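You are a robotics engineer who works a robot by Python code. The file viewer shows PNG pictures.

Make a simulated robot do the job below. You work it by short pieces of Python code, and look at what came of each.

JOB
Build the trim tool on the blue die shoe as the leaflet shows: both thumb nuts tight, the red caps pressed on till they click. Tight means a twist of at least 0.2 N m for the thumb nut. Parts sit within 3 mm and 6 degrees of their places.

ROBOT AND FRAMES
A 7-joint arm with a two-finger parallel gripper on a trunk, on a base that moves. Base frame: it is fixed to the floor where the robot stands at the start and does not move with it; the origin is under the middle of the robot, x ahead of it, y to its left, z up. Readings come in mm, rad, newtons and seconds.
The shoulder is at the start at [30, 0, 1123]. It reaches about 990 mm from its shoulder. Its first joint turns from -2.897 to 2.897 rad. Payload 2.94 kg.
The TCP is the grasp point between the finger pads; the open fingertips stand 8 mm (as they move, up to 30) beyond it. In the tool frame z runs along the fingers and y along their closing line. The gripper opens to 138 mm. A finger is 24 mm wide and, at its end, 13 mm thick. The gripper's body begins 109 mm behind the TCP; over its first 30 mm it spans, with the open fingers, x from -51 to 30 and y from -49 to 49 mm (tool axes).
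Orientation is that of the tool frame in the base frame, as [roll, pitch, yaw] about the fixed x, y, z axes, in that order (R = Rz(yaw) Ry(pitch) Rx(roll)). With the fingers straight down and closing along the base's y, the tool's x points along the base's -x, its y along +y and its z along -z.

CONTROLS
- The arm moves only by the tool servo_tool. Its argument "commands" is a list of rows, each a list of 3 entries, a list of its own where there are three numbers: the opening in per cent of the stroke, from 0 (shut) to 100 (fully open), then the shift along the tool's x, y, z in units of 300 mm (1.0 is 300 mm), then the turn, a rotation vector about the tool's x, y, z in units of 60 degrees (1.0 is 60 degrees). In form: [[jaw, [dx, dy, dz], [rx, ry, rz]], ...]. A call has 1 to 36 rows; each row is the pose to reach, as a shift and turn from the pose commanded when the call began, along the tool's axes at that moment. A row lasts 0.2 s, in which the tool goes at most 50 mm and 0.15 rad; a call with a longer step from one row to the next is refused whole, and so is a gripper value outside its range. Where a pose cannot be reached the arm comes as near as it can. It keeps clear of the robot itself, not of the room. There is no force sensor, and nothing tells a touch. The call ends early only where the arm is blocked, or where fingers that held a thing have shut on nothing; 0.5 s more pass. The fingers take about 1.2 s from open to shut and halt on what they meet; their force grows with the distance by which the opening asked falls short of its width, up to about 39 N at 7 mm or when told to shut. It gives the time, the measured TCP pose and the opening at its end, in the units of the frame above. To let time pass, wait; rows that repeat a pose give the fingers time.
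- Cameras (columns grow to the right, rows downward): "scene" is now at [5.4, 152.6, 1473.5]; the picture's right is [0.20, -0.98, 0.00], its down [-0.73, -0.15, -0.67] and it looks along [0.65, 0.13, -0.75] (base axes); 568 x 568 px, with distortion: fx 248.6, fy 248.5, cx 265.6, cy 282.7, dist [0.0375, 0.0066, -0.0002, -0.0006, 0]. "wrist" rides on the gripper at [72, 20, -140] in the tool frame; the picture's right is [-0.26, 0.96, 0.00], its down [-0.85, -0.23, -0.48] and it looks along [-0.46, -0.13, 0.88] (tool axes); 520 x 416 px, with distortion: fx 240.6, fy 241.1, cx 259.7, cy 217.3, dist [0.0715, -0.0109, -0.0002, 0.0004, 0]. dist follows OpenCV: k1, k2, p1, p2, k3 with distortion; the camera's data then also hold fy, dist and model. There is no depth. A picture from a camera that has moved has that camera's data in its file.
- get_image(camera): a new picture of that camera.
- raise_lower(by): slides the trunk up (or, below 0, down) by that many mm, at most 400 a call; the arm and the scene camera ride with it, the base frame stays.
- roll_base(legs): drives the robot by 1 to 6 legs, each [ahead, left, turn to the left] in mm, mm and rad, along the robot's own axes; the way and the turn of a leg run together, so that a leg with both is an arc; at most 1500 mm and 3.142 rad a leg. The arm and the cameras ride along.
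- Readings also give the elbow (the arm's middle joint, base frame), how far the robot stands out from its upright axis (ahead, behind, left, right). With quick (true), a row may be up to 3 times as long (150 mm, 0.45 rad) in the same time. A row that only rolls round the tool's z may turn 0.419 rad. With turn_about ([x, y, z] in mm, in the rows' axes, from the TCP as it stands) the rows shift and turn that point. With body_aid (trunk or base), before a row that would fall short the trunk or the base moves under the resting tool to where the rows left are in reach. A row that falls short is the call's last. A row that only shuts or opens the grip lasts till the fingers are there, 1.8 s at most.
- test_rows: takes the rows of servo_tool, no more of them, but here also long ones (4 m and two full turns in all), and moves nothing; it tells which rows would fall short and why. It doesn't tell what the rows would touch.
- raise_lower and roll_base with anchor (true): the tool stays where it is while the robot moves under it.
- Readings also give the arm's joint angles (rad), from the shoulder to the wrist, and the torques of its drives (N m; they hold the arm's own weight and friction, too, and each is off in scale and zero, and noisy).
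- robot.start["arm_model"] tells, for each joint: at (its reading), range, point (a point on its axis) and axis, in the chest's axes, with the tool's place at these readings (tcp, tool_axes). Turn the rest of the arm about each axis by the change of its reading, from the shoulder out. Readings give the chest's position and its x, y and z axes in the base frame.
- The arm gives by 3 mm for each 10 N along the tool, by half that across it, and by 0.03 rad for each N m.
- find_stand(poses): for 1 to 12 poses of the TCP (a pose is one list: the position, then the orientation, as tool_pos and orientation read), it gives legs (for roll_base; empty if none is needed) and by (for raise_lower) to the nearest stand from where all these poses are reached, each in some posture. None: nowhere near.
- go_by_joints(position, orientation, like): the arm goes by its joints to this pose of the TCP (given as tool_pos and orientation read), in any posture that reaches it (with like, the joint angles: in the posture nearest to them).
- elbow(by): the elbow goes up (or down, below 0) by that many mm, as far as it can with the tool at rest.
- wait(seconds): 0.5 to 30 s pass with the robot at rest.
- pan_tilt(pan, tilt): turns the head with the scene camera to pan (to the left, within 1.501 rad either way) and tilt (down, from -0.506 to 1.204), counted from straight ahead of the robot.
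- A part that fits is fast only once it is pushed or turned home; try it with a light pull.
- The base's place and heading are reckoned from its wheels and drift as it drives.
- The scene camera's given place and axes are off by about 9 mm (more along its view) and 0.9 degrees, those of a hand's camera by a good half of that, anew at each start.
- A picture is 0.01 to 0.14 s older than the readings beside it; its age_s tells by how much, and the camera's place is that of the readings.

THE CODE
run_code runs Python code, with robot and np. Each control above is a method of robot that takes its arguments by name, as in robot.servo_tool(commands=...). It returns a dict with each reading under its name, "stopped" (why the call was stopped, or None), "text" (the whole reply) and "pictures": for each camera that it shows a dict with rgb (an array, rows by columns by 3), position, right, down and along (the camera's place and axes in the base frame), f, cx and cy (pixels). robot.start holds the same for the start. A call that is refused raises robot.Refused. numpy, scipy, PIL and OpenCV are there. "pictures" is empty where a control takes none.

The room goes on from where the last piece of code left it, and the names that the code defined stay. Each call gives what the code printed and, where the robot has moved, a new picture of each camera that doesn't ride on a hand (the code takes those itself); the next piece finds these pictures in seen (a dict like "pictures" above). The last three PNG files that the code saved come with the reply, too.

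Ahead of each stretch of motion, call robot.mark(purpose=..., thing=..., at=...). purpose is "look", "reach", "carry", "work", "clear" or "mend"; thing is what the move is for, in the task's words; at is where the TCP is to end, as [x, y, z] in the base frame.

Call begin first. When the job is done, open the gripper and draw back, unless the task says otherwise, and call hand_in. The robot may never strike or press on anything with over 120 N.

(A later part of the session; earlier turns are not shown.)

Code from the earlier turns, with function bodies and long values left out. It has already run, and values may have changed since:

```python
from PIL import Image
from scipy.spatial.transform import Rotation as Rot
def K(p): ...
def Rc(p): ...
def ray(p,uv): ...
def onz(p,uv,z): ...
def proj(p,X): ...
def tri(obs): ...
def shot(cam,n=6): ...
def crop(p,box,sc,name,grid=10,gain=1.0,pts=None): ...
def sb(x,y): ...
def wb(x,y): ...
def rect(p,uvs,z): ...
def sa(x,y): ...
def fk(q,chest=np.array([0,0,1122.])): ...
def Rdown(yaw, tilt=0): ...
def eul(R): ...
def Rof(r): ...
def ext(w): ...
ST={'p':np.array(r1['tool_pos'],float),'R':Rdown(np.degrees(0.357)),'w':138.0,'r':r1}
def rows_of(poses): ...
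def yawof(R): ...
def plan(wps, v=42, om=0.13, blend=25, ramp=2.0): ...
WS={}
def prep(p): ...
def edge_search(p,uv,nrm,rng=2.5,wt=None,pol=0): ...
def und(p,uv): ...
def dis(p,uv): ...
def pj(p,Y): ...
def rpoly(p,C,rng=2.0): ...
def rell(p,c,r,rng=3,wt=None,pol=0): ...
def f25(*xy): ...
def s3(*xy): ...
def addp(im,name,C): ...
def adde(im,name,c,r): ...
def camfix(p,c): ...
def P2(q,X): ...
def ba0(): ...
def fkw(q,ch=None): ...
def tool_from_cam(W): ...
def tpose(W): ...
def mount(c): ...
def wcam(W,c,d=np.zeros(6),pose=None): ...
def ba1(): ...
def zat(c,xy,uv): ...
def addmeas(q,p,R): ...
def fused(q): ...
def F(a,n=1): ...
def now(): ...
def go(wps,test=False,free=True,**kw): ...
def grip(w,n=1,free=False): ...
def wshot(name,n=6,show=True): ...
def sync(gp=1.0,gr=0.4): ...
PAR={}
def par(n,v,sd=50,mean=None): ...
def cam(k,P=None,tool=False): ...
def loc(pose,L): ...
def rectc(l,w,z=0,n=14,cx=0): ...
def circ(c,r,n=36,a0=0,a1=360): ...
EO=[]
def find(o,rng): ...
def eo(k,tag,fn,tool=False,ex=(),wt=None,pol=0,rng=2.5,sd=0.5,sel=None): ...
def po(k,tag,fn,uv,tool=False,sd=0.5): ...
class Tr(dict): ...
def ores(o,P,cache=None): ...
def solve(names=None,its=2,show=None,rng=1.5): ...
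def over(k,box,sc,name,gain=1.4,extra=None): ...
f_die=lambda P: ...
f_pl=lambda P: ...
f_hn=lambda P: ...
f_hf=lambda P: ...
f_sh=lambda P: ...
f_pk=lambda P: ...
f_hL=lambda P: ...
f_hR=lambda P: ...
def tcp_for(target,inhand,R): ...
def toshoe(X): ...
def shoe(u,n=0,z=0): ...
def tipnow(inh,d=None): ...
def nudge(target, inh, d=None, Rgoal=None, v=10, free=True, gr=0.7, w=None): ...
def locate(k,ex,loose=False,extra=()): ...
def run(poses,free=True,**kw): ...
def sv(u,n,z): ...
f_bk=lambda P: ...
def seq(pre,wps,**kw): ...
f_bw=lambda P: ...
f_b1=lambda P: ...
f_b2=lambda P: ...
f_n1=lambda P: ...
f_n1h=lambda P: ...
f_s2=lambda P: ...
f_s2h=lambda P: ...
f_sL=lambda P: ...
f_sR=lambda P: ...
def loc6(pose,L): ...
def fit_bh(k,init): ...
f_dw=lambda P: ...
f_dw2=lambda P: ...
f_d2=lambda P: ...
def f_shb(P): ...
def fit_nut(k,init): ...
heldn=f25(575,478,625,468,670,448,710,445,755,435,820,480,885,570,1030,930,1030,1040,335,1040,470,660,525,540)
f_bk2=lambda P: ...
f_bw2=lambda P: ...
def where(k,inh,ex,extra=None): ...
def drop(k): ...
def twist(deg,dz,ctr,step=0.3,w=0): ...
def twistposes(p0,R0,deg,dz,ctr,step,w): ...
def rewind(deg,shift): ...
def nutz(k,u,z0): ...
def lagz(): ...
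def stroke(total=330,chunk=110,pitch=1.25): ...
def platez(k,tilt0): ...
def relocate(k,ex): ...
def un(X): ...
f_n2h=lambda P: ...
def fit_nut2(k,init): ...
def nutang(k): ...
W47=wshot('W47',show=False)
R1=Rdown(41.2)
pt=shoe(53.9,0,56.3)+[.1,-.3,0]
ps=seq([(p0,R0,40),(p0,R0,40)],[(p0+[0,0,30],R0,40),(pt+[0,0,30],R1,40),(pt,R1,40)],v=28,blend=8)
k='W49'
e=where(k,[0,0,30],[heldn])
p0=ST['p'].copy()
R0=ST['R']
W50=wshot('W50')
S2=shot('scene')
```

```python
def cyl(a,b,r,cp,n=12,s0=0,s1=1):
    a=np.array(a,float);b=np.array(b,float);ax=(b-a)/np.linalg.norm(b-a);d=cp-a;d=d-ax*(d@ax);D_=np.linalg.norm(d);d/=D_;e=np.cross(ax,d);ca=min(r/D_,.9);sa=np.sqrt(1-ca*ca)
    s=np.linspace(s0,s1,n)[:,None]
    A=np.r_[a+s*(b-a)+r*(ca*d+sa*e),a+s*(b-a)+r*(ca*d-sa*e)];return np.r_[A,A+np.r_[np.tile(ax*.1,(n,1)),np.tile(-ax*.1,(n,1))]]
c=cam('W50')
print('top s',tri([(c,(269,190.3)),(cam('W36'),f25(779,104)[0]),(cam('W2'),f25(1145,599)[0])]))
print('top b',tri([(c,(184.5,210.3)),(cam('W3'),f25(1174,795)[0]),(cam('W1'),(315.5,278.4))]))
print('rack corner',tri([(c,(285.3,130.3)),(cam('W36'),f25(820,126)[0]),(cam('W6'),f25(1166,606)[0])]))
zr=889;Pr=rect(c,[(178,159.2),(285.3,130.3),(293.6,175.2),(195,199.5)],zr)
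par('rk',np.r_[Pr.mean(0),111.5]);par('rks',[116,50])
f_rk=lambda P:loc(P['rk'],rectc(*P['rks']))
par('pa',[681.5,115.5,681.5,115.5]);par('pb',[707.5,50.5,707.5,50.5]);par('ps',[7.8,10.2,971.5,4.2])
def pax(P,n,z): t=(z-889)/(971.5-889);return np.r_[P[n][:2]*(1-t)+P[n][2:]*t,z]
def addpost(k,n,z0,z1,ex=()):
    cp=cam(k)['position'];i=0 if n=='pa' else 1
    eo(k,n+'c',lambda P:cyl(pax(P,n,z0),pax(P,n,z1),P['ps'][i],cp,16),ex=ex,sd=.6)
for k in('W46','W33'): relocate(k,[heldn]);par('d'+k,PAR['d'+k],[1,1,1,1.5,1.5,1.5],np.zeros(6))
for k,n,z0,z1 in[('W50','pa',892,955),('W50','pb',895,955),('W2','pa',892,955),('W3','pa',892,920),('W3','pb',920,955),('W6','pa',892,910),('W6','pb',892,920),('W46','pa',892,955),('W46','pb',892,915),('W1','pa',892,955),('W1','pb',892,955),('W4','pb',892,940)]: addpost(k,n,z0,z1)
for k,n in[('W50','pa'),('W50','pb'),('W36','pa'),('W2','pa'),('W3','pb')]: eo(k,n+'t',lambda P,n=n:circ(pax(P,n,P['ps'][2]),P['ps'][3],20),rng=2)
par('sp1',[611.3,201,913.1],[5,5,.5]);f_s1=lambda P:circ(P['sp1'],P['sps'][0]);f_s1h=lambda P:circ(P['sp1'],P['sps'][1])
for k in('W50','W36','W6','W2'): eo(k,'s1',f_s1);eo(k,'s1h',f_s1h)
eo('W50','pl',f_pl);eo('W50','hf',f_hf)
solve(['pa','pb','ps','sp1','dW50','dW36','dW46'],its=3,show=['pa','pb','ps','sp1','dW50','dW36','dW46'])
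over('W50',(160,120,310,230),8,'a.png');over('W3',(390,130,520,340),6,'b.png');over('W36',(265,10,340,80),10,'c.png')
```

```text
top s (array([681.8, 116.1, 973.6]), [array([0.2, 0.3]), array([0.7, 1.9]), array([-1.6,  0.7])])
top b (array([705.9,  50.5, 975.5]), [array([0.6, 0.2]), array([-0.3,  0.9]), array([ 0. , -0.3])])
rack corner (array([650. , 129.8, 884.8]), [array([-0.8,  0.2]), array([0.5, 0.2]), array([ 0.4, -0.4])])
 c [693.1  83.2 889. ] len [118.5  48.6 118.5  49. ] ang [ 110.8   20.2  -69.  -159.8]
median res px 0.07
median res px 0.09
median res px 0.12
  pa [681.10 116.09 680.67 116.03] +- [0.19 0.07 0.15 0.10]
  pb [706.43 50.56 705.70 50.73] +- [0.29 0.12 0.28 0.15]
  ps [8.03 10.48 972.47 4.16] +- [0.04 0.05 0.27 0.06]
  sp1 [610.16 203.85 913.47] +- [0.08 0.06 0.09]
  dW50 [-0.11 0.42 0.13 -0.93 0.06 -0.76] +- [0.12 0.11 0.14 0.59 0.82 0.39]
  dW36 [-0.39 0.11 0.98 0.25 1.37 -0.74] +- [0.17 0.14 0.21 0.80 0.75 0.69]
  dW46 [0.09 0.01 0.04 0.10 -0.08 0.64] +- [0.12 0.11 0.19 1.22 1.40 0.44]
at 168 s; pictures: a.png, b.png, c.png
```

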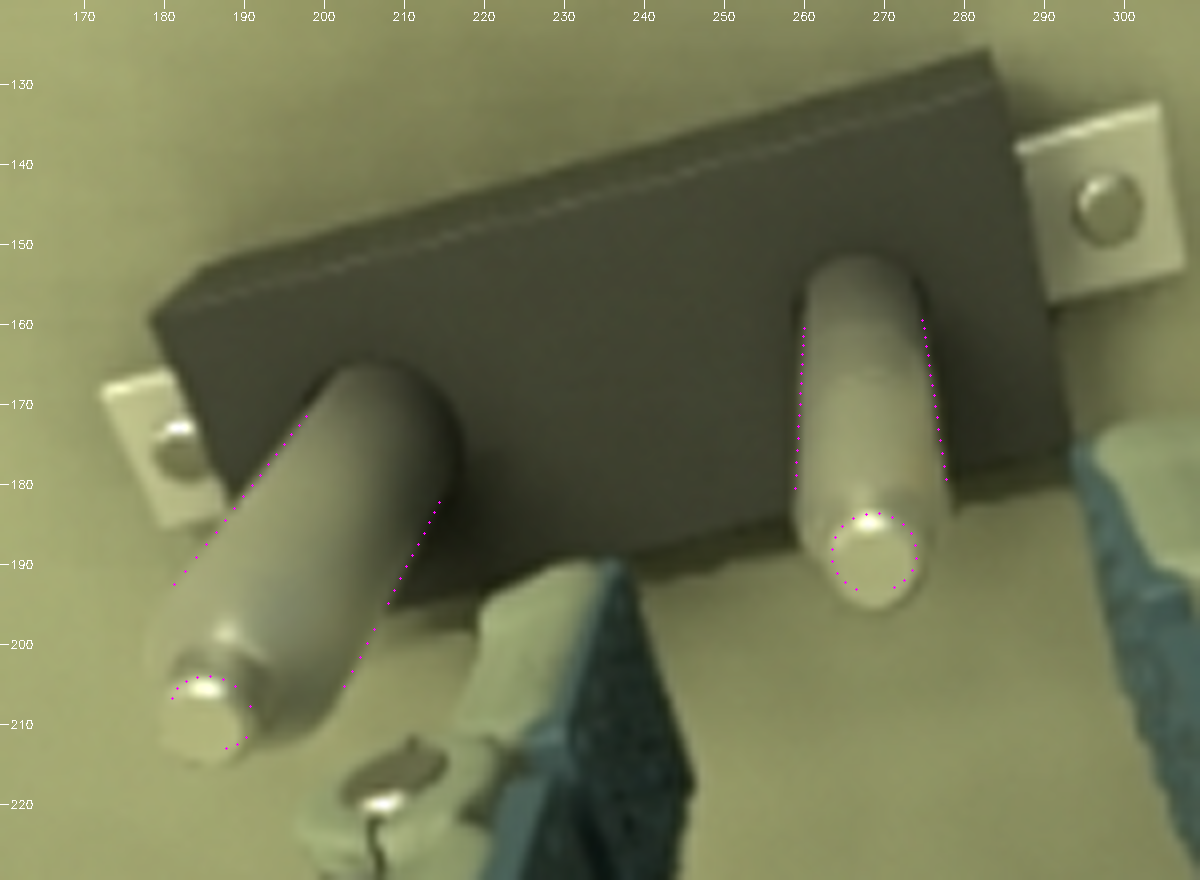

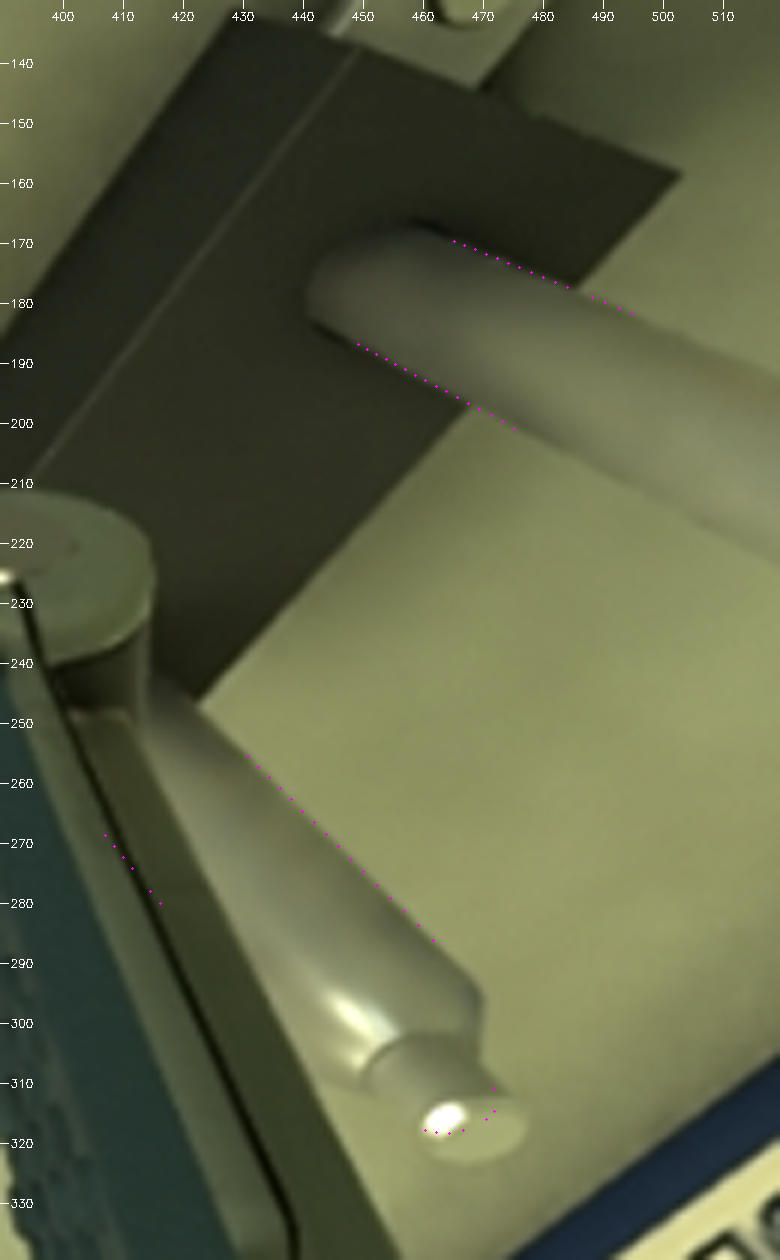

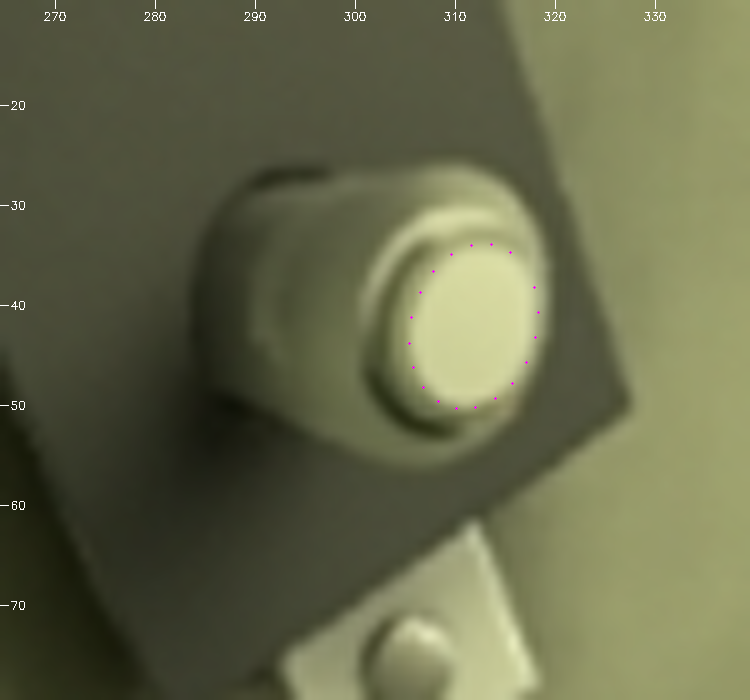

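```python
EO[:]=[o for o in EO if o['tag'] not in('pat','pbt')]
par('pa',[681.1,116.1]);par('pb',[706.3,50.7]);par('ps',[8.0,10.5,975,4.0])
def pax(P,n,z): return np.r_[P[n][:2],z]
for k,n in[('W50','pa'),('W50','pb'),('W36','pa'),('W2','pa'),('W3','pb')]: eo(k,n+'t',lambda P,n=n:circ(pax(P,n,P['ps'][2]),P['ps'][3],20),rng=1.2,sd=1)
solve(['pa','pb','ps','sp1','dW50','dW36','dW46'],its=3,rng=1.2,show=['pa','pb','ps','sp1','dW50','dW36','dW46'])
p,R=cam('W50')['T'];dR=Rot.from_rotvec(.4*Rot.from_matrix(Rdown(21)@R.T).as_rotvec()).as_matrix()
go([(ST['p']+np.r_[PAR['pa'],960]-p,dR@ST['R'],30)],v=22,ramp=1.5)
W51=wshot('W51',show=False);par('dW51',np.zeros(6),[.5,.5,.5,1,1,1]);addpost('W51','pa',890,955);addpost('W51','pb',890,955);eo('W51','s1',f_s1);eo('W51','s1h',f_s1h);solve(['dW51'],show=['dW51'])
p,R=cam('W51')['T'];print(F(R.T@(np.r_[PAR['pa'],945]-p),2),F(R[:2,2]*1000));over('W51',(0,0,520,416),2.5,'w.png')
```

```text
median res px 0.10
  pa [680.97 116.07] +- [0.12 0.05]
  pb [706.07 50.64] +- [0.18 0.06]
  ps [8.03 10.48 975.98 4.06] +- [0.04 0.05 0.18 0.09]
  sp1 [610.16 203.89 913.51] +- [0.08 0.05 0.09]
  dW50 [-0.04 0.33 0.28 -0.46 0.48 -0.68] +- [0.11 0.10 0.13 0.58 0.81 0.39]
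  dW36 [-0.55 0.22 0.90 0.13 1.08 -1.08] +- [0.16 0.14 0.22 0.81 0.74 0.69]
  dW46 [0.08 0.01 0.06 0.03 -0.07 0.67] +- [0.12 0.11 0.18 1.21 1.40 0.43]
t 169.8 at [681.0 116.8 959.3] yaw 21.16 w 30.1 | err [-0.6 1.5 0.1] [-2.7 -0.4 3.5] | read err [-0.7 1.5 0.5] [-2.6 -0.7 2.8] 
   q [0.101, 0.618, -0.209, 1.555, 0.143, 0.984, -0.363] tq [0.98, -13.74, -0.63, -5.29, 0.08, -0.18, -0.01] dchest [0.2 1.7 0.8]
   cam err [-0.1 0.3 1.0] [-4.0 1.0 3.2]
median res px 0.09
  dW51 [-0.01 -0.38 -0.12 0.05 -0.07 -0.44] +- [0.08 0.07 0.21 0.94 0.98 0.70]
[0.14 -0.05 14.42] [0.1 -1.7]
at 170 s; pictures: scene, w.png
```

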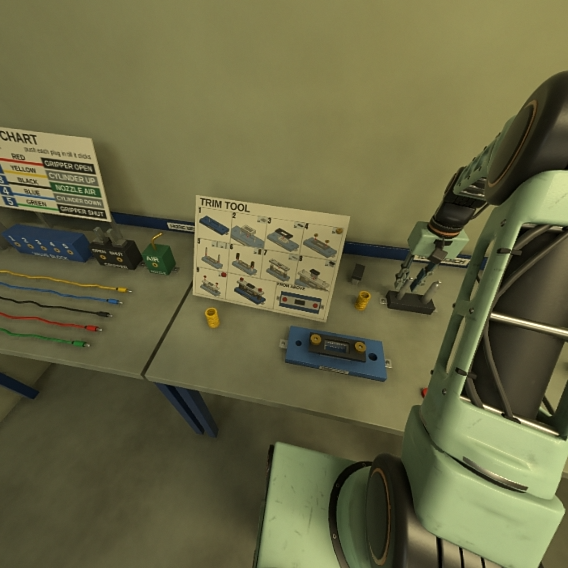

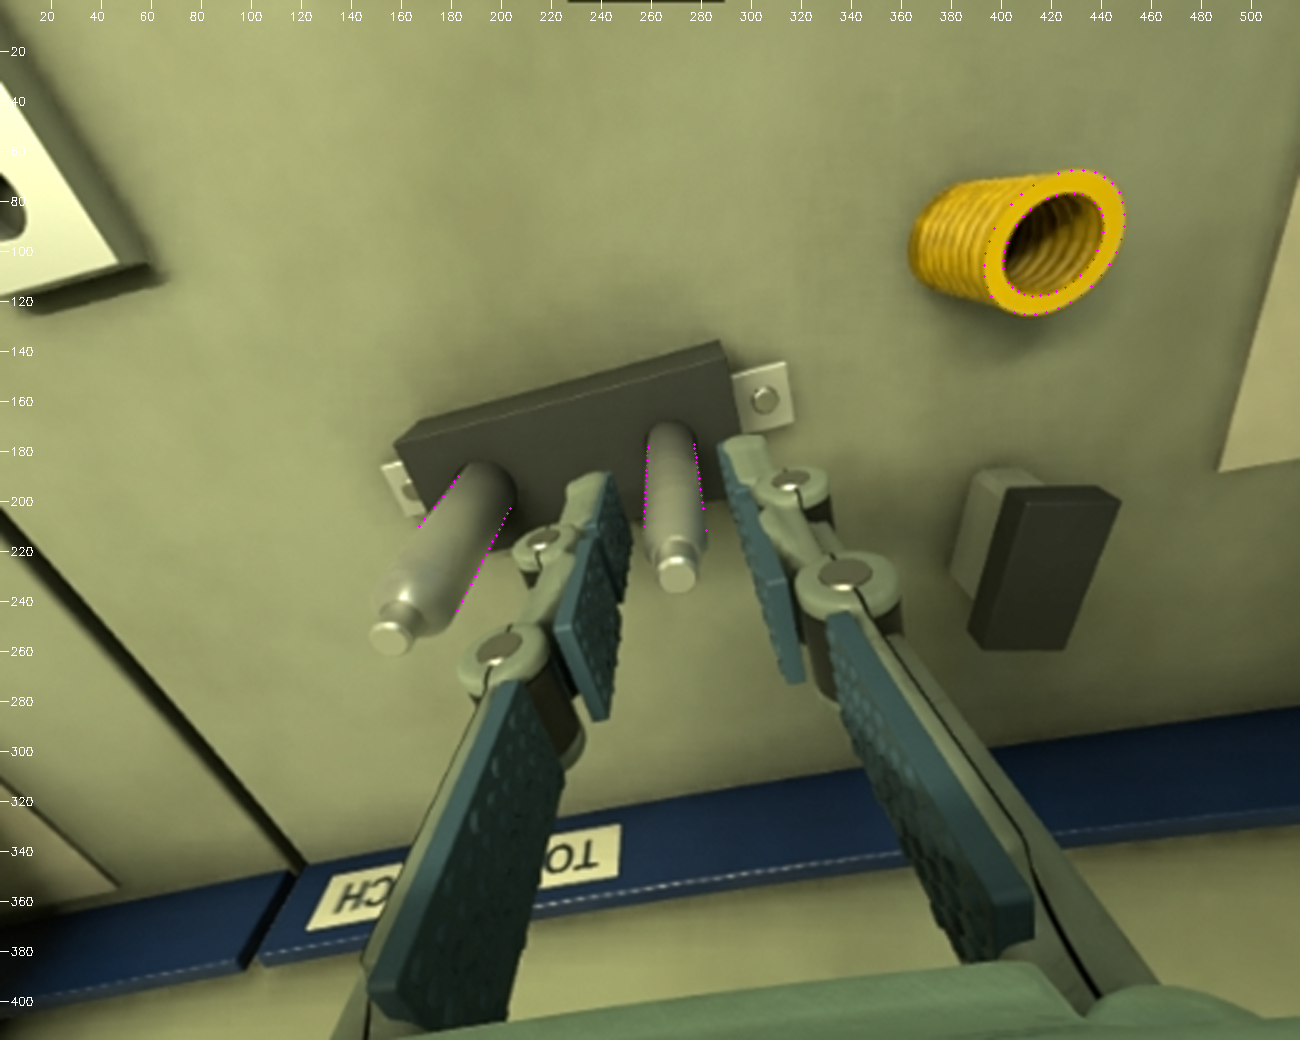

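```python
r=grip(0);W52=wshot('W52',show=False);pG,RG=cam('W51')['T']
if 13<r['gripper_width']<18:
    robot.mark(purpose='carry',thing='thin guide post',at=[float(v) for v in shoe(93.9,0,78)])
    p0=ST['p'].copy();R0=ST['R'];pt=shoe(93.9,0,104.5)
    ps=[(p0+[0,0,z],R0,0) for z in(3,9,17,27,40,58)]
    ps=seq(ps,[(p0+[0,0,92],R0,0),(pt+[0,0,62],Rdown(21),0),(pt,Rdown(21),0)],blend=15,ramp=1.5)
    run(ps);W53=wshot('W53')
    Image.fromarray(np.hstack([crop(WS[k],(235,145,305,245),8,'a.png',gain=1.5) for k in('W52','W53')])).save('a.png')
```

```text
t 170.5 at [681.4 116.7 960.2] yaw 21.17 w 15.9 | err [-0.2 1.4 0.9] [-2.7 -0.2 3.7] | read err [-0.3 1.6 1.1] [-3.3 1.2 2.8] 
   q [0.101, 0.618, -0.209, 1.553, 0.143, 0.986, -0.363] tq [0.98, -13.63, -0.67, -5.68, 0.01, -0.14, 0.02] dchest [0.2 1.6 0.8]
   cam err [-1.1 0.0 0.3] [-3.9 0.7 2.6]
t 174.7 at [385.3 300.5 984.5] yaw 21.04 w 15.9 | err [0.2 -0.6 -0.2] [-2.1 1.1 0.7] | read err [-0.2 -0.1 -0.5] [-2.2 1.3 2.1] 
   q [-0.396, 0.105, 0.031, 2.244, -0.005, 0.794, 0.421] tq [0.14, -7.84, 0.11, -5.58, -0.08, 0.02, 0.07] dchest [0.2 1.7 0.8]
   cam err [0.7 -1.3 0.1] [-2.1 0.2 1.6]
at 175 s; pictures: scene, w.png, a.png
```

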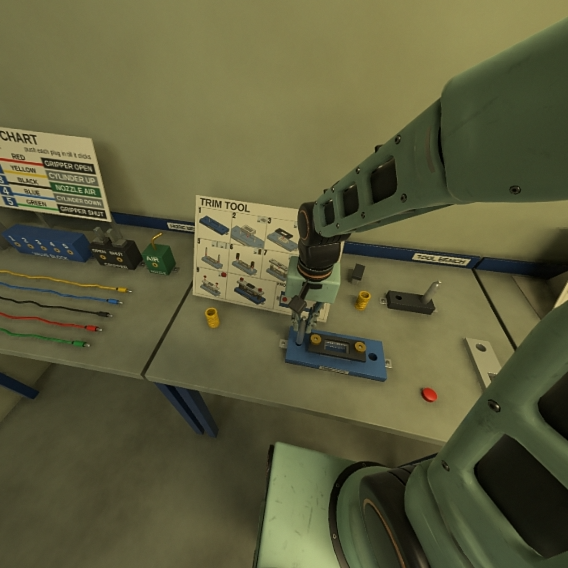

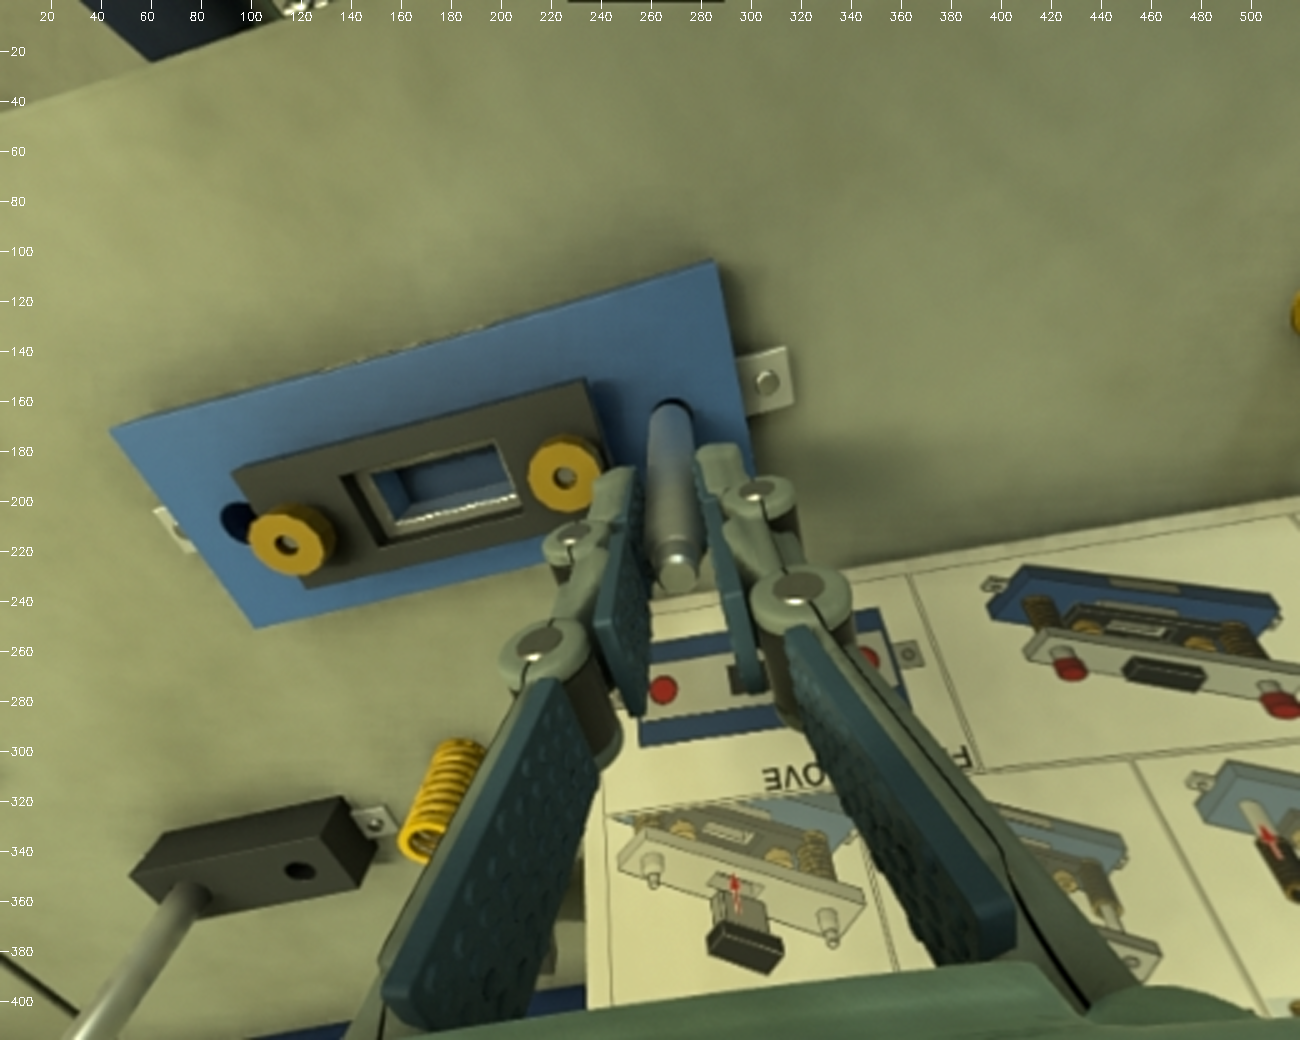

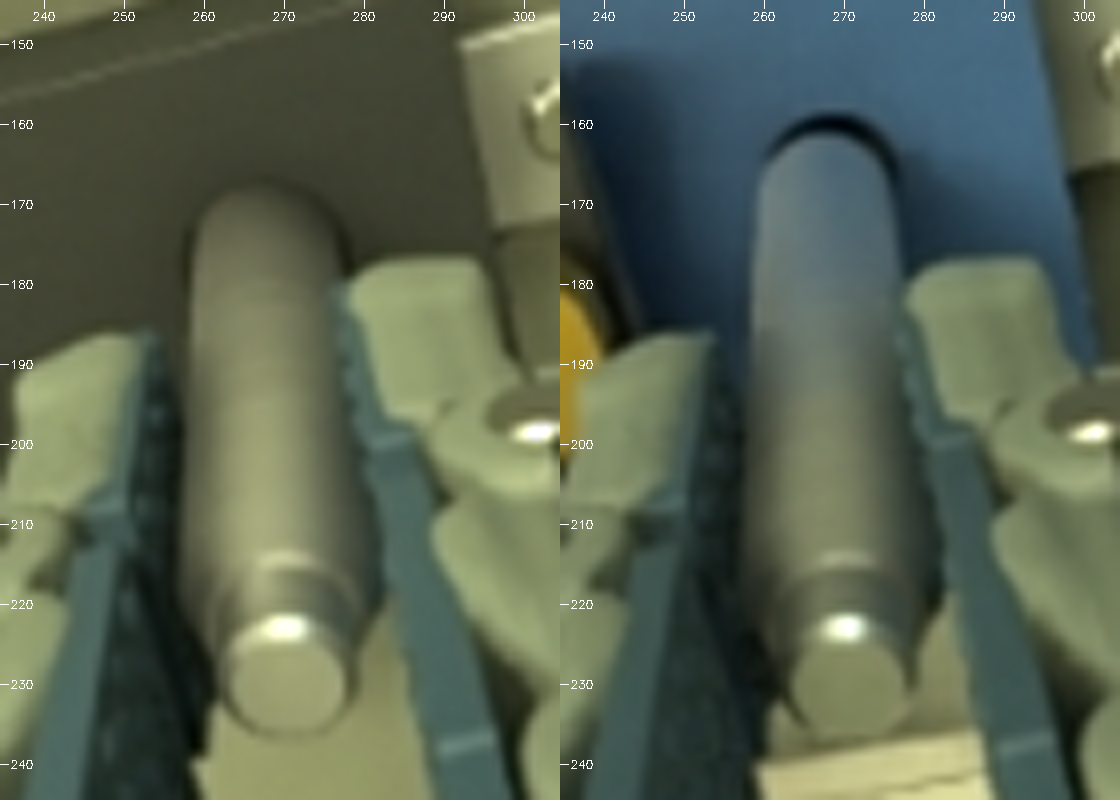

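```python
heldp=f25(590,475,632,462,645,430,655,402,690,402,700,440,740,440,800,490,855,590,1020,930,1020,1040,380,1040,495,660,540,530)
def fit_post(k,r,init,xsd=.3):
    # x,y at tool z 0; x,y at the body's lower end; z of that end
    par('ph',init,[xsd,1,xsd,1,8]);EO[:]=[o for o in EO if not o['tag'].startswith('ph')];cp=cam(k,tool=True)['position']
    eo(k,'ph0',lambda P:cyl(np.r_[P['ph'][:2],0],P['ph'][2:5],r,cp,20,.45,.98),tool=True,rng=1.5)
    eo(k,'ph1',lambda P:circ(P['ph'][2:5],r,16,-55,85),tool=True,rng=1.5,pol=-1);solve(['ph'],its=3,rng=1.2)
a=RG.T@(np.r_[PAR['pa'],959.4]-pG);b=RG.T@(np.r_[PAR['pa'],865]-pG);print(a,b)
fit_post('W53',8.0,np.r_[a[:2],b[:2],95])
relocate('W53',[heldp]);inh=PAR['ph'][2:5].copy();p,R=cam('W53')['T'];e=toshoe(p+R@inh);print(F(e,2),F(R[:2,2]*1000))
over('W53',(240,145,295,200),16,'a.png',extra=P2(cam('W53'),f_hL(PAR)[:36]))
platez('W53',0);drop('W53')
```

```text
[ 0.1 -0.1  0. ] [ 0.1  0.1 94.4]
median res px 0.11
  ph [0.16 -0.07 0.09 0.10 95.65] +- [0.30 0.33 0.28 0.13 1.19]
median res px 0.07
[92.76 0.20 8.28] [-0.9 -2.1]
median res px 0.27
  bk3 [416.68 212.56 905.22 -1.66 -2.05 0.68] +- [0.30 0.21 0.70 0.58 0.37 0.16]
  plate [-0.08 2.27 24.96]
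at 175 s; pictures: a.png
```

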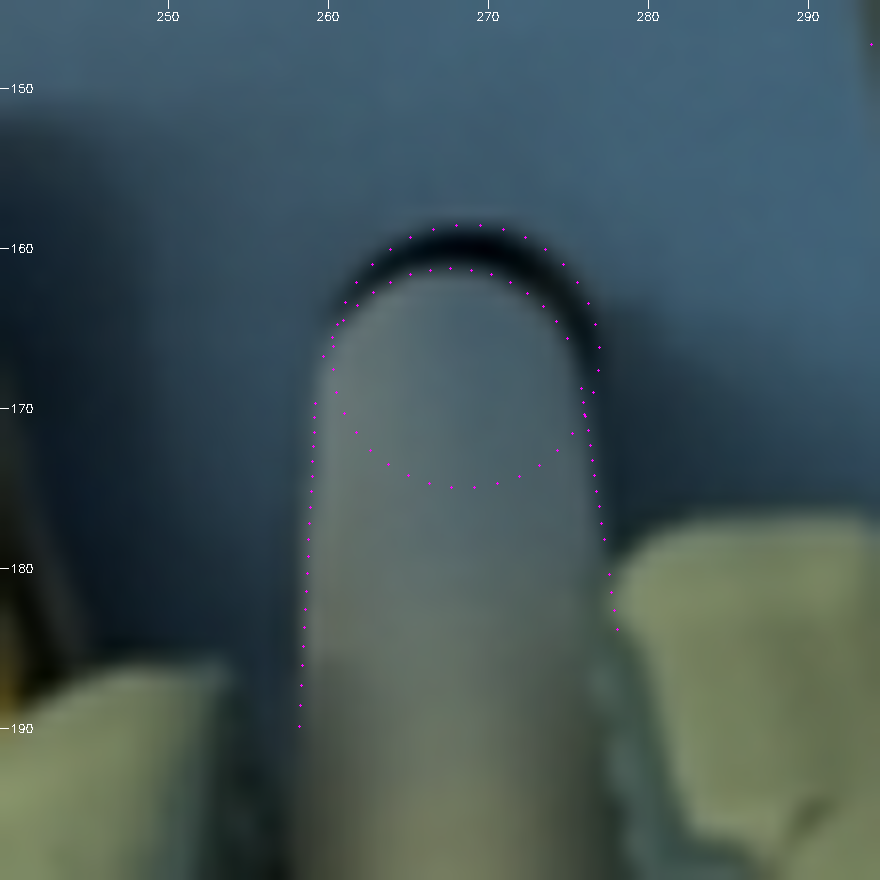

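```python
p0=ST['p']+sv(93.92-e[0],-e[1],0);R0=ST['R']
run([(p0+[0,0,-z],R0,0) for z in(2,4,6,8,10.5)],free=False)
e=where('W54',inh,[heldp],extra=[]);drop('W54');crop(WS['W54'],(235,145,305,245),8,'a.png',gain=1.5);
```

```text
t 176.1 at [386.3 301.8 975.5] yaw 21.08 w 15.9 | err [1.4 -0.4 1.2] [-1.1 -0.9 1.4] | read err [-0.3 -1.3 -0.2] [-2.2 1.3 2.1] 
   q [-0.398, 0.126, 0.031, 2.251, -0.007, 0.764, 0.424] tq [0.7, -7.39, -0.03, -5.21, -0.02, -0.16, 0.05] dchest [0.3 1.7 0.8]
   cam err [1.6 -2.3 1.8] [-4.3 0.0 1.7]
median res px 0.07
  dW54 [-1.09 -0.81 -0.68 -0.26 0.46 0.15] +- [0.26 0.27 0.43 1.87 1.91 1.41]
  IN SHOE [93.75 0.04 -1.11] yaw 21.1 tilt [0.5 -1.3]
at 176 s; pictures: scene, a.png
```

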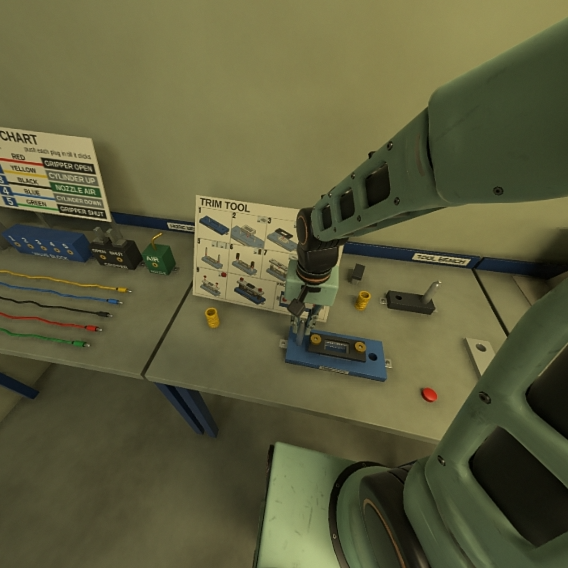

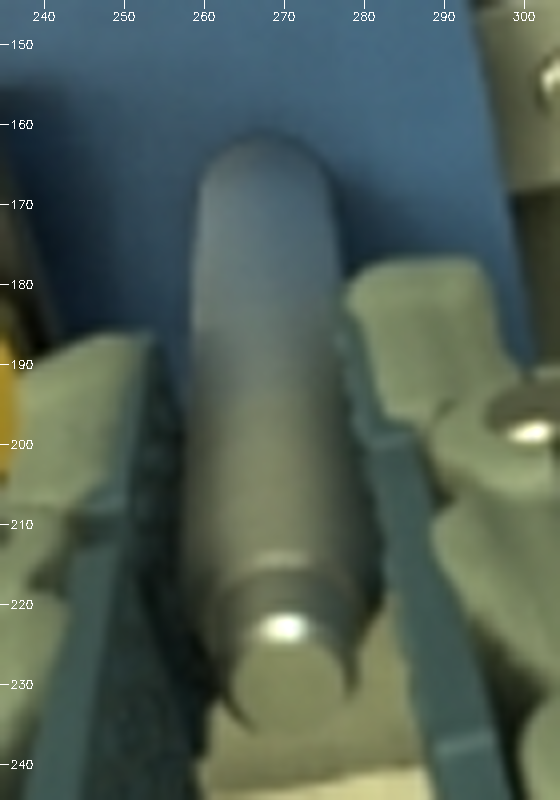

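```python
robot.mark(purpose='work',thing='thin guide post',at=[float(v) for v in shoe(93.9,0,79)])
go([(ST['p']+[0,0,-18],ST['R'],0)],v=4,ramp=1,free=False)
e=where('W55',inh,[heldp],extra=[]);drop('W55');crop(WS['W55'],(235,145,305,245),8,'a.png',gain=1.5);
```

```text
t 177.4 at [385.5 301.8 959.2] yaw 21.18 w 15.9 | err [0.6 -0.4 2.9] [-2.9 1.4 3.1] | read err [0.5 -1.0 2.7] [-1.5 -0.6 2.1] 
   q [-0.398, 0.161, 0.033, 2.267, -0.009, 0.716, 0.426] tq [0.86, -6.43, -0.21, -4.35, -0.12, -0.45, 0.13] dchest [0.0 1.4 0.9]
   cam err [1.1 -0.8 2.6] [-4.0 1.6 2.0]
median res px 0.06
  dW55 [0.01 -0.13 -0.27 -0.00 -0.02 -0.44] +- [0.24 0.24 0.42 1.85 1.90 1.37]
  IN SHOE [94.19 -0.29 -16.98] yaw 21.2 tilt [-1.4 -2.9]
at 177 s; pictures: scene, a.png
```

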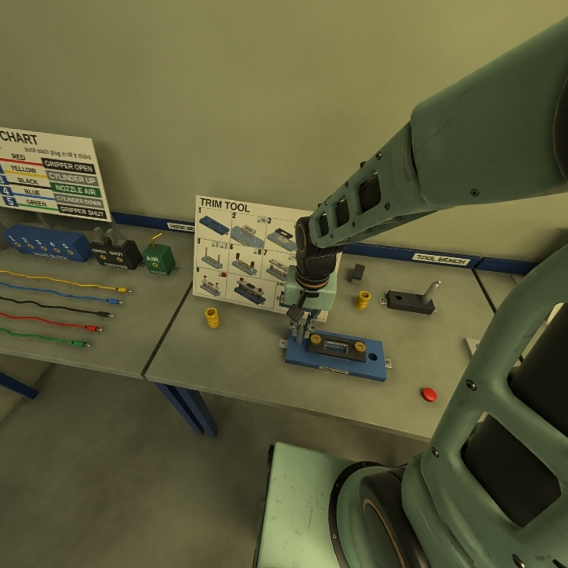

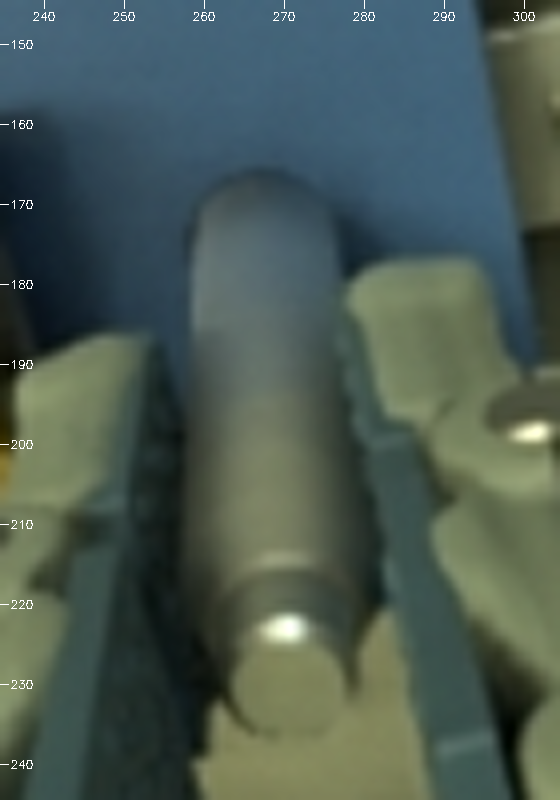

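```python
go([(ST['p']+[0,0,-6],ST['R'],0)],v=3,ramp=1,free=False)
e=where('W56',inh,[heldp],extra=[]);drop('W56')
Image.fromarray(np.hstack([crop(WS[k],(235,145,305,245),8,'a.png',gain=1.5) for k in('W55','W56')])).save('a.png')
Image.fromarray(np.hstack([crop(WS['W46'],(200,152,240,192),12,'b.png',gain=2.5),crop(WS['W35'],(286,128,326,168),12,'b.png',gain=2.5),crop(WS['W20'],(50,160,90,200),12,'b.png',gain=3.5)])).save('b.png')
```

```text
t 178.1 at [386.8 302.9 958.7] yaw 21.10 w 15.9 | err [1.9 0.6 8.4] [-1.2 -1.1 1.8] | read err [0.5 -1.0 8.7] [-0.8 -2.4 2.1] 
   q [-0.398, 0.164, 0.033, 2.265, -0.01, 0.712, 0.428] tq [0.42, -2.84, 0.18, -1.73, -0.04, -0.64, 0.08] dchest [-0.4 -0.7 0.8]
   cam err [1.0 -0.7 8.5] [-3.2 -0.2 1.9]
median res px 0.07
  dW56 [-1.25 -1.17 0.24 -0.57 0.30 0.02] +- [0.24 0.24 0.42 1.85 1.90 1.37]
  IN SHOE [94.22 -0.52 -16.99] yaw 21.1 tilt [0.8 -1.7]
at 178 s; pictures: scene, a.png, b.png
```

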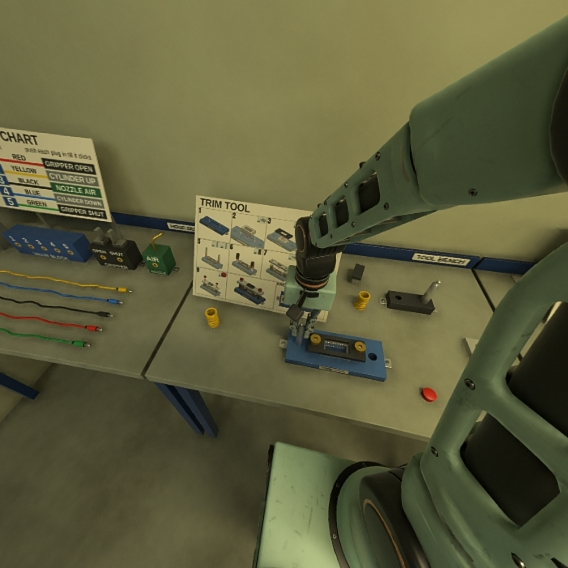

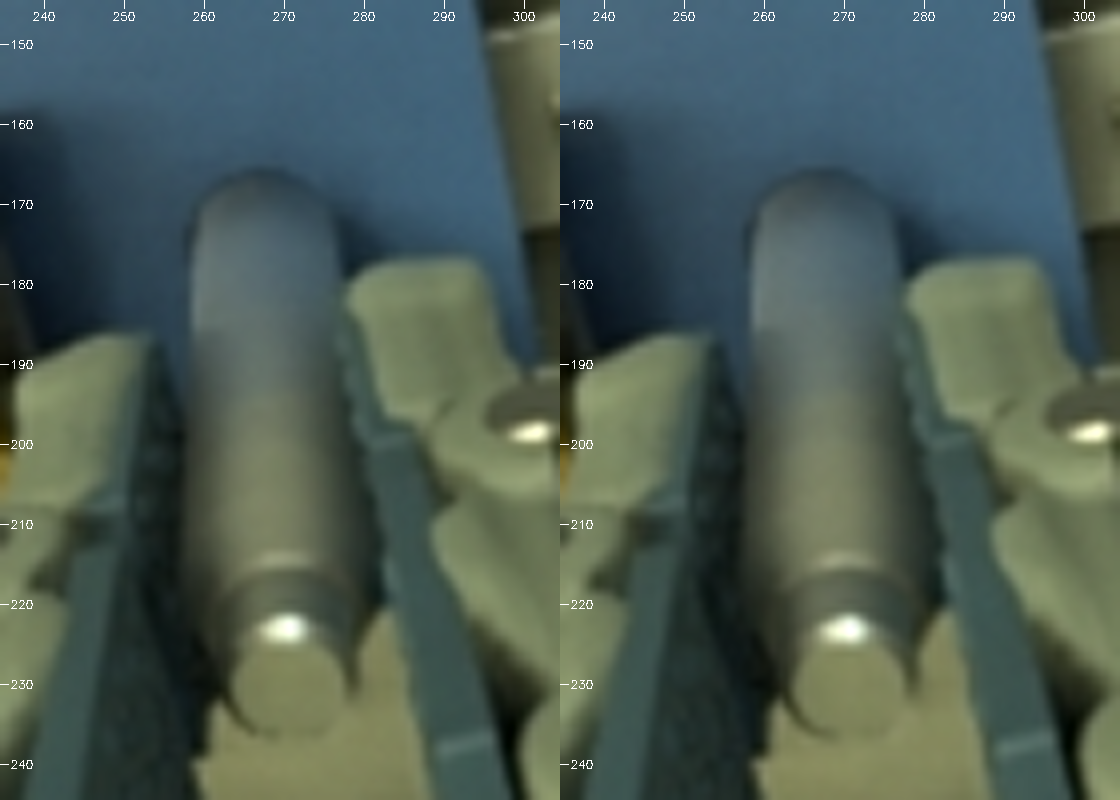

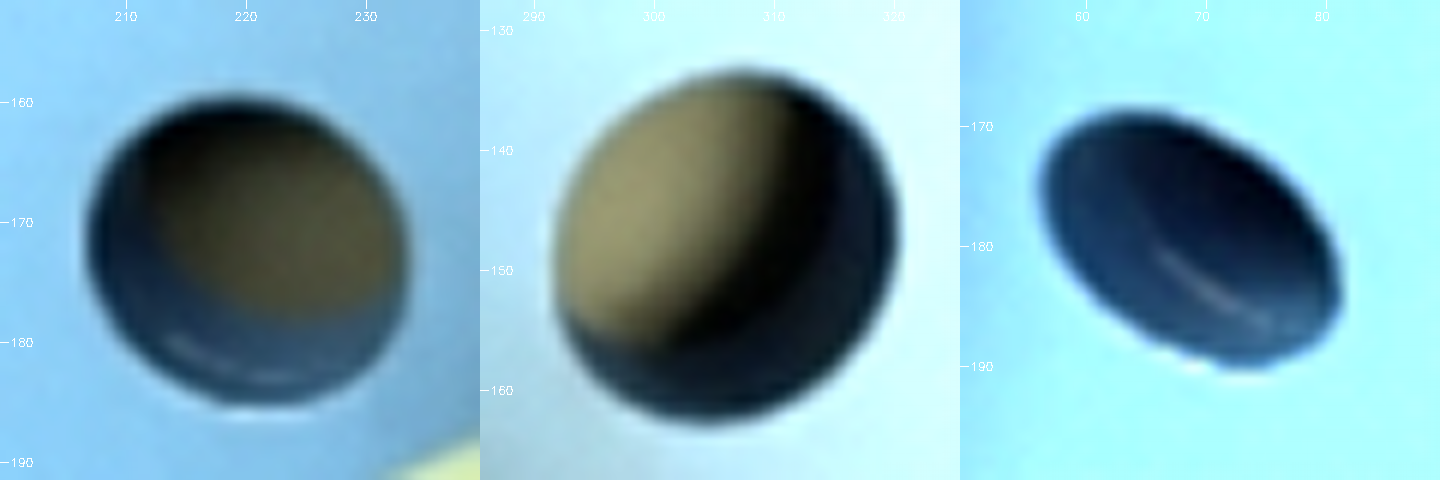

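```python
robot.mark(purpose='clear',thing='thin guide post',at=[float(v) for v in shoe(93.9,0,150)])
p0=ST['p']+[0,0,7.5];R0=ST['R']
run([(p0-[0,0,2],R0,0),(p0,R0,36),(p0,R0,36)],free=False)
robot.mark(purpose='reach',thing='thick guide post',at=[706.1,50.6,960])
pt=np.r_[PAR['pb'],959.3]+[.5,-1,0]
go([(p0+[0,0,85],R0,36),(pt+[0,0,85],Rdown(21),36),(pt,Rdown(21),36)],blend=15)
W57=wshot('W57',show=False);k='W57'
par('dW57',np.zeros(6),[.5,.5,.5,1,1,1]);addpost(k,'pb',890,955);eo(k,'s1',f_s1);eo(k,'s1h',f_s1h);eo(k,'pl',f_pl);eo(k,'hf',f_hf)
par('rkz',[884.8,8.5],[1.5,.5]);eo(k,'rh',lambda P:circ(np.r_[P['pa'],P['rkz'][0]],P['rkz'][1]));solve(['dW57','rkz'],show=['dW57','rkz'])
p,R=cam(k)['T'];print(F(R.T@(np.r_[PAR['pb'],945]-p),2),F(R[:2,2]*1000));over(k,(0,0,520,416),2.5,'w.png')
```

```text
t 178.9 at [385.2 302.2 959.3] yaw 21.16 w 35.7 | err [0.3 -0.1 1.5] [0.8 -3.3 2.9] | read err [-0.8 -0.4 0.2] [0.5 -3.0 1.1] 
   q [-0.4, 0.157, 0.033, 2.272, -0.01, 0.709, 0.429] tq [1.12, -7.74, 0.06, -4.53, 0.06, -0.09, 0.01] dchest [1.0 1.5 -0.1]
t 182.5 at [705.2 51.7 959.2] yaw 21.14 w 35.7 | err [-1.4 2.0 -0.1] [0.7 -2.1 2.4] | read err [-2.0 1.4 -0.4] [-0.2 -1.1 1.1] 
   q [0.204, 0.674, -0.246, 1.463, 0.18, 1.025, -0.503] tq [1.0, -15.12, -0.76, -5.72, 0.03, -0.19, 0.02] dchest [1.3 0.7 1.2]
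   cam err [-1.5 1.1 2.3] [-0.0 -1.7 2.7]
median res px 0.18
  dW57 [-0.21 -0.30 0.54 -1.02 0.13 -0.41] +- [0.11 0.10 0.27 0.88 0.98 0.57]
  rkz [885.88 8.88] +- [0.54 0.07]
[-0.81 -0.90 15.18] [1.9 -0.4]
at 182 s; pictures: scene, w.png
```

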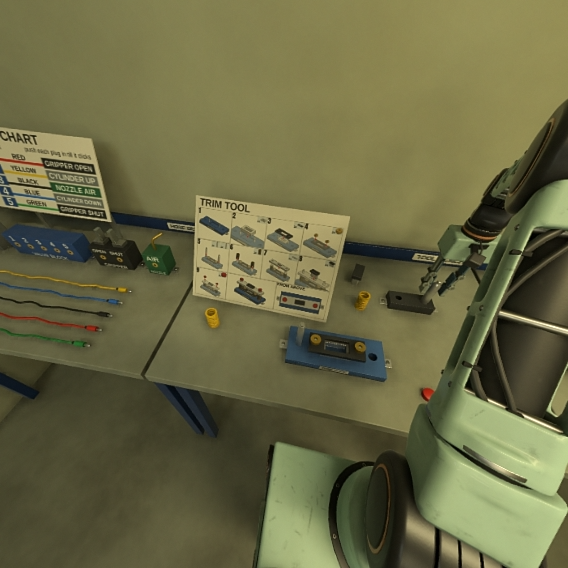

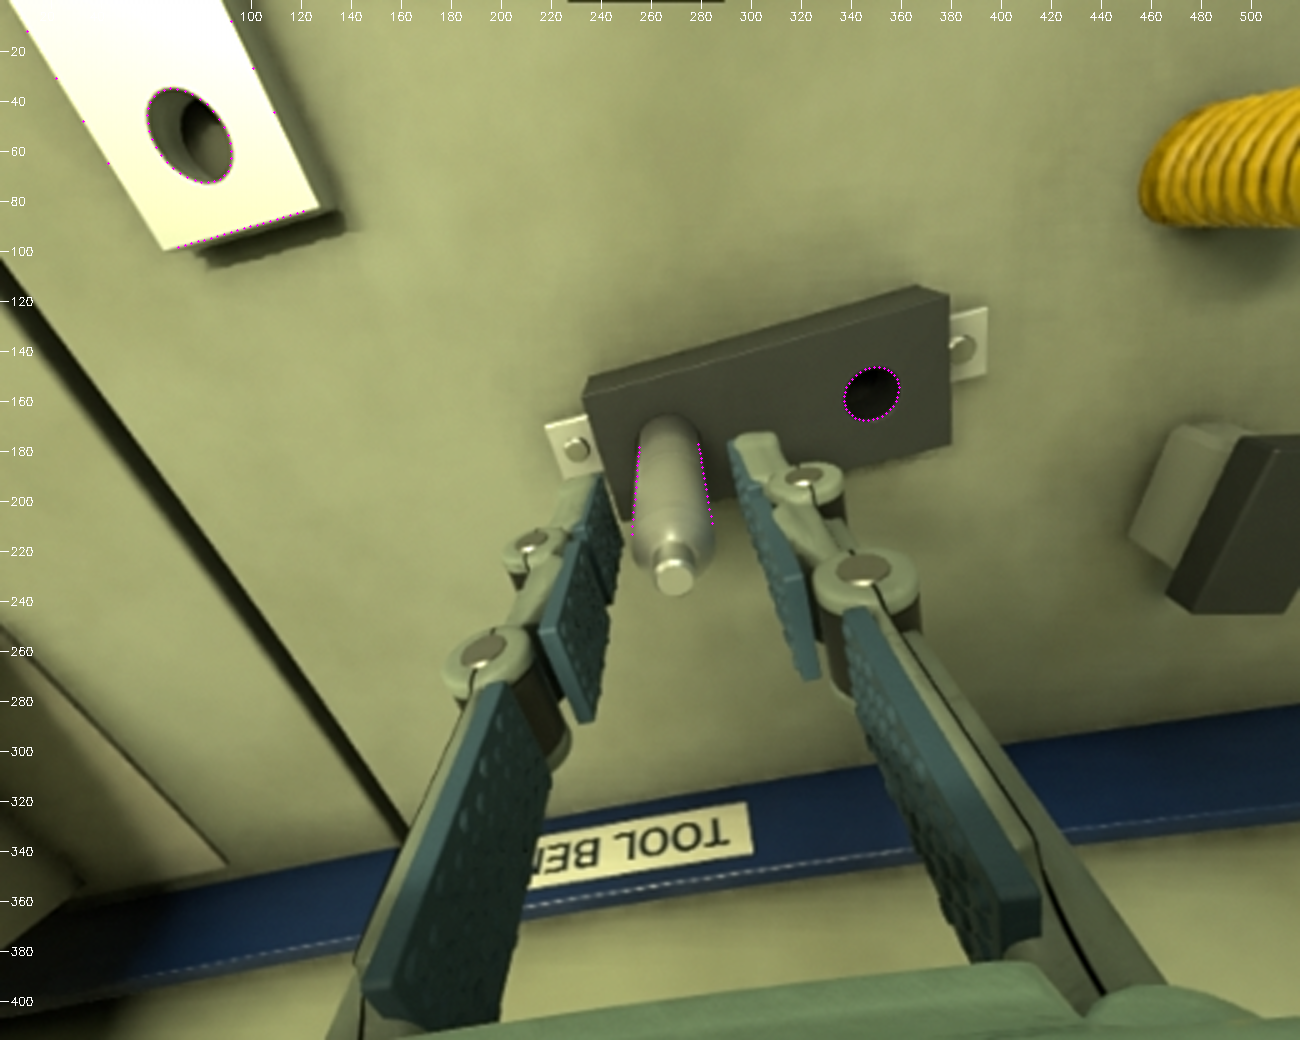

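```python
r=grip(0);k='W58';W58=wshot(k,show=False)
par('d'+k,np.zeros(6),[.7,.7,.7,1,1,1]);eo(k,'pl',f_pl);eo(k,'hf',f_hf);eo(k,'rh',lambda P:circ(np.r_[P['pa'],P['rkz'][0]],P['rkz'][1]));solve(['d'+k],show=['d'+k])
pG,RG=cam(k)['T'];a=RG.T@(np.r_[PAR['pb'],959.4]-pG);b=RG.T@(np.r_[PAR['pb'],863.7]-pG);print(F(a,2),F(b,2))
if 18<r['gripper_width']<23:
    robot.mark(purpose='carry',thing='thick guide post',at=[float(v) for v in shoe(-93.9,0,79)])
    p0=ST['p'].copy();R0=ST['R'];pt=tcp_for(shoe(-93.9,0,8.3),[b[0],0,b[2]],Rdown(21))
    ps=[(p0+[0,0,z],R0,0) for z in(3,9,17,27,40,58)]
    ps=seq(ps,[(p0+[0,0,85],R0,0),(pt+[0,0,52],Rdown(21),0),(pt,Rdown(21),0)],blend=15,ramp=1.5)
    run(ps);W59=wshot('W59')
    Image.fromarray(np.hstack([crop(WS[k],(235,145,305,245),8,'a.png',gain=1.5) for k in('W57','W58','W59')])).save('a.png')
    fit_post('W59',10.5,np.r_[a[0],0,b[0],0,b[2]]);relocate('W59',[heldp]);inh=PAR['ph'][2:5].copy();p,R=cam('W59')['T'];e=toshoe(p+R@inh);print(F(e,2),F(R[:2,2]*1000))
    over('W59',(240,145,295,200),16,'b.png',extra=P2(cam('W59'),f_hR(PAR)[:36]))
```

```text
t 183.2 at [705.2 51.5 959.6] yaw 21.14 w 20.9 | err [-1.4 1.9 0.3] [0.6 -2.0 2.4] | read err [-1.9 1.3 -0.4] [-0.2 -1.1 1.1] 
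   q [0.204, 0.674, -0.246, 1.463, 0.18, 1.025, -0.503] tq [0.77, -14.36, -0.95, -5.69, 0.12, 0.0, 0.01] dchest [1.2 0.7 1.2]
   cam err [-1.4 1.0 2.3] [-0.0 -2.0 2.7]
median res px 0.12
  dW58 [-0.11 -0.55 0.70 0.01 0.01 -0.28] +- [0.11 0.14 0.15 0.94 0.99 0.49]
[-0.82 -0.65 0.94] [-0.62 -0.64 96.64]
t 186.8 at [454.6 126.3 985.0] yaw 21.13 w 20.9 | err [2.8 0.7 -0.2] [0.1 -1.8 2.2] | read err [3.7 0.7 0.3] [-0.2 -1.1 1.1] 
   q [-0.047, 0.044, -0.192, 2.318, 0.012, 0.778, -0.164] tq [1.19, -7.12, -0.08, -5.49, 0.01, -0.05, 0.02] dchest [1.3 0.7 1.2]
   cam err [2.2 1.3 -0.1] [0.4 -1.0 1.0]
median res px 0.10
  ph [-0.86 0.15 -0.62 -0.73 97.14] +- [0.30 0.34 0.27 0.14 1.22]
median res px 0.12
[-94.84 -3.12 7.62] [1.0 0.3]
at 187 s; pictures: scene, w.png, a.png, b.png
```

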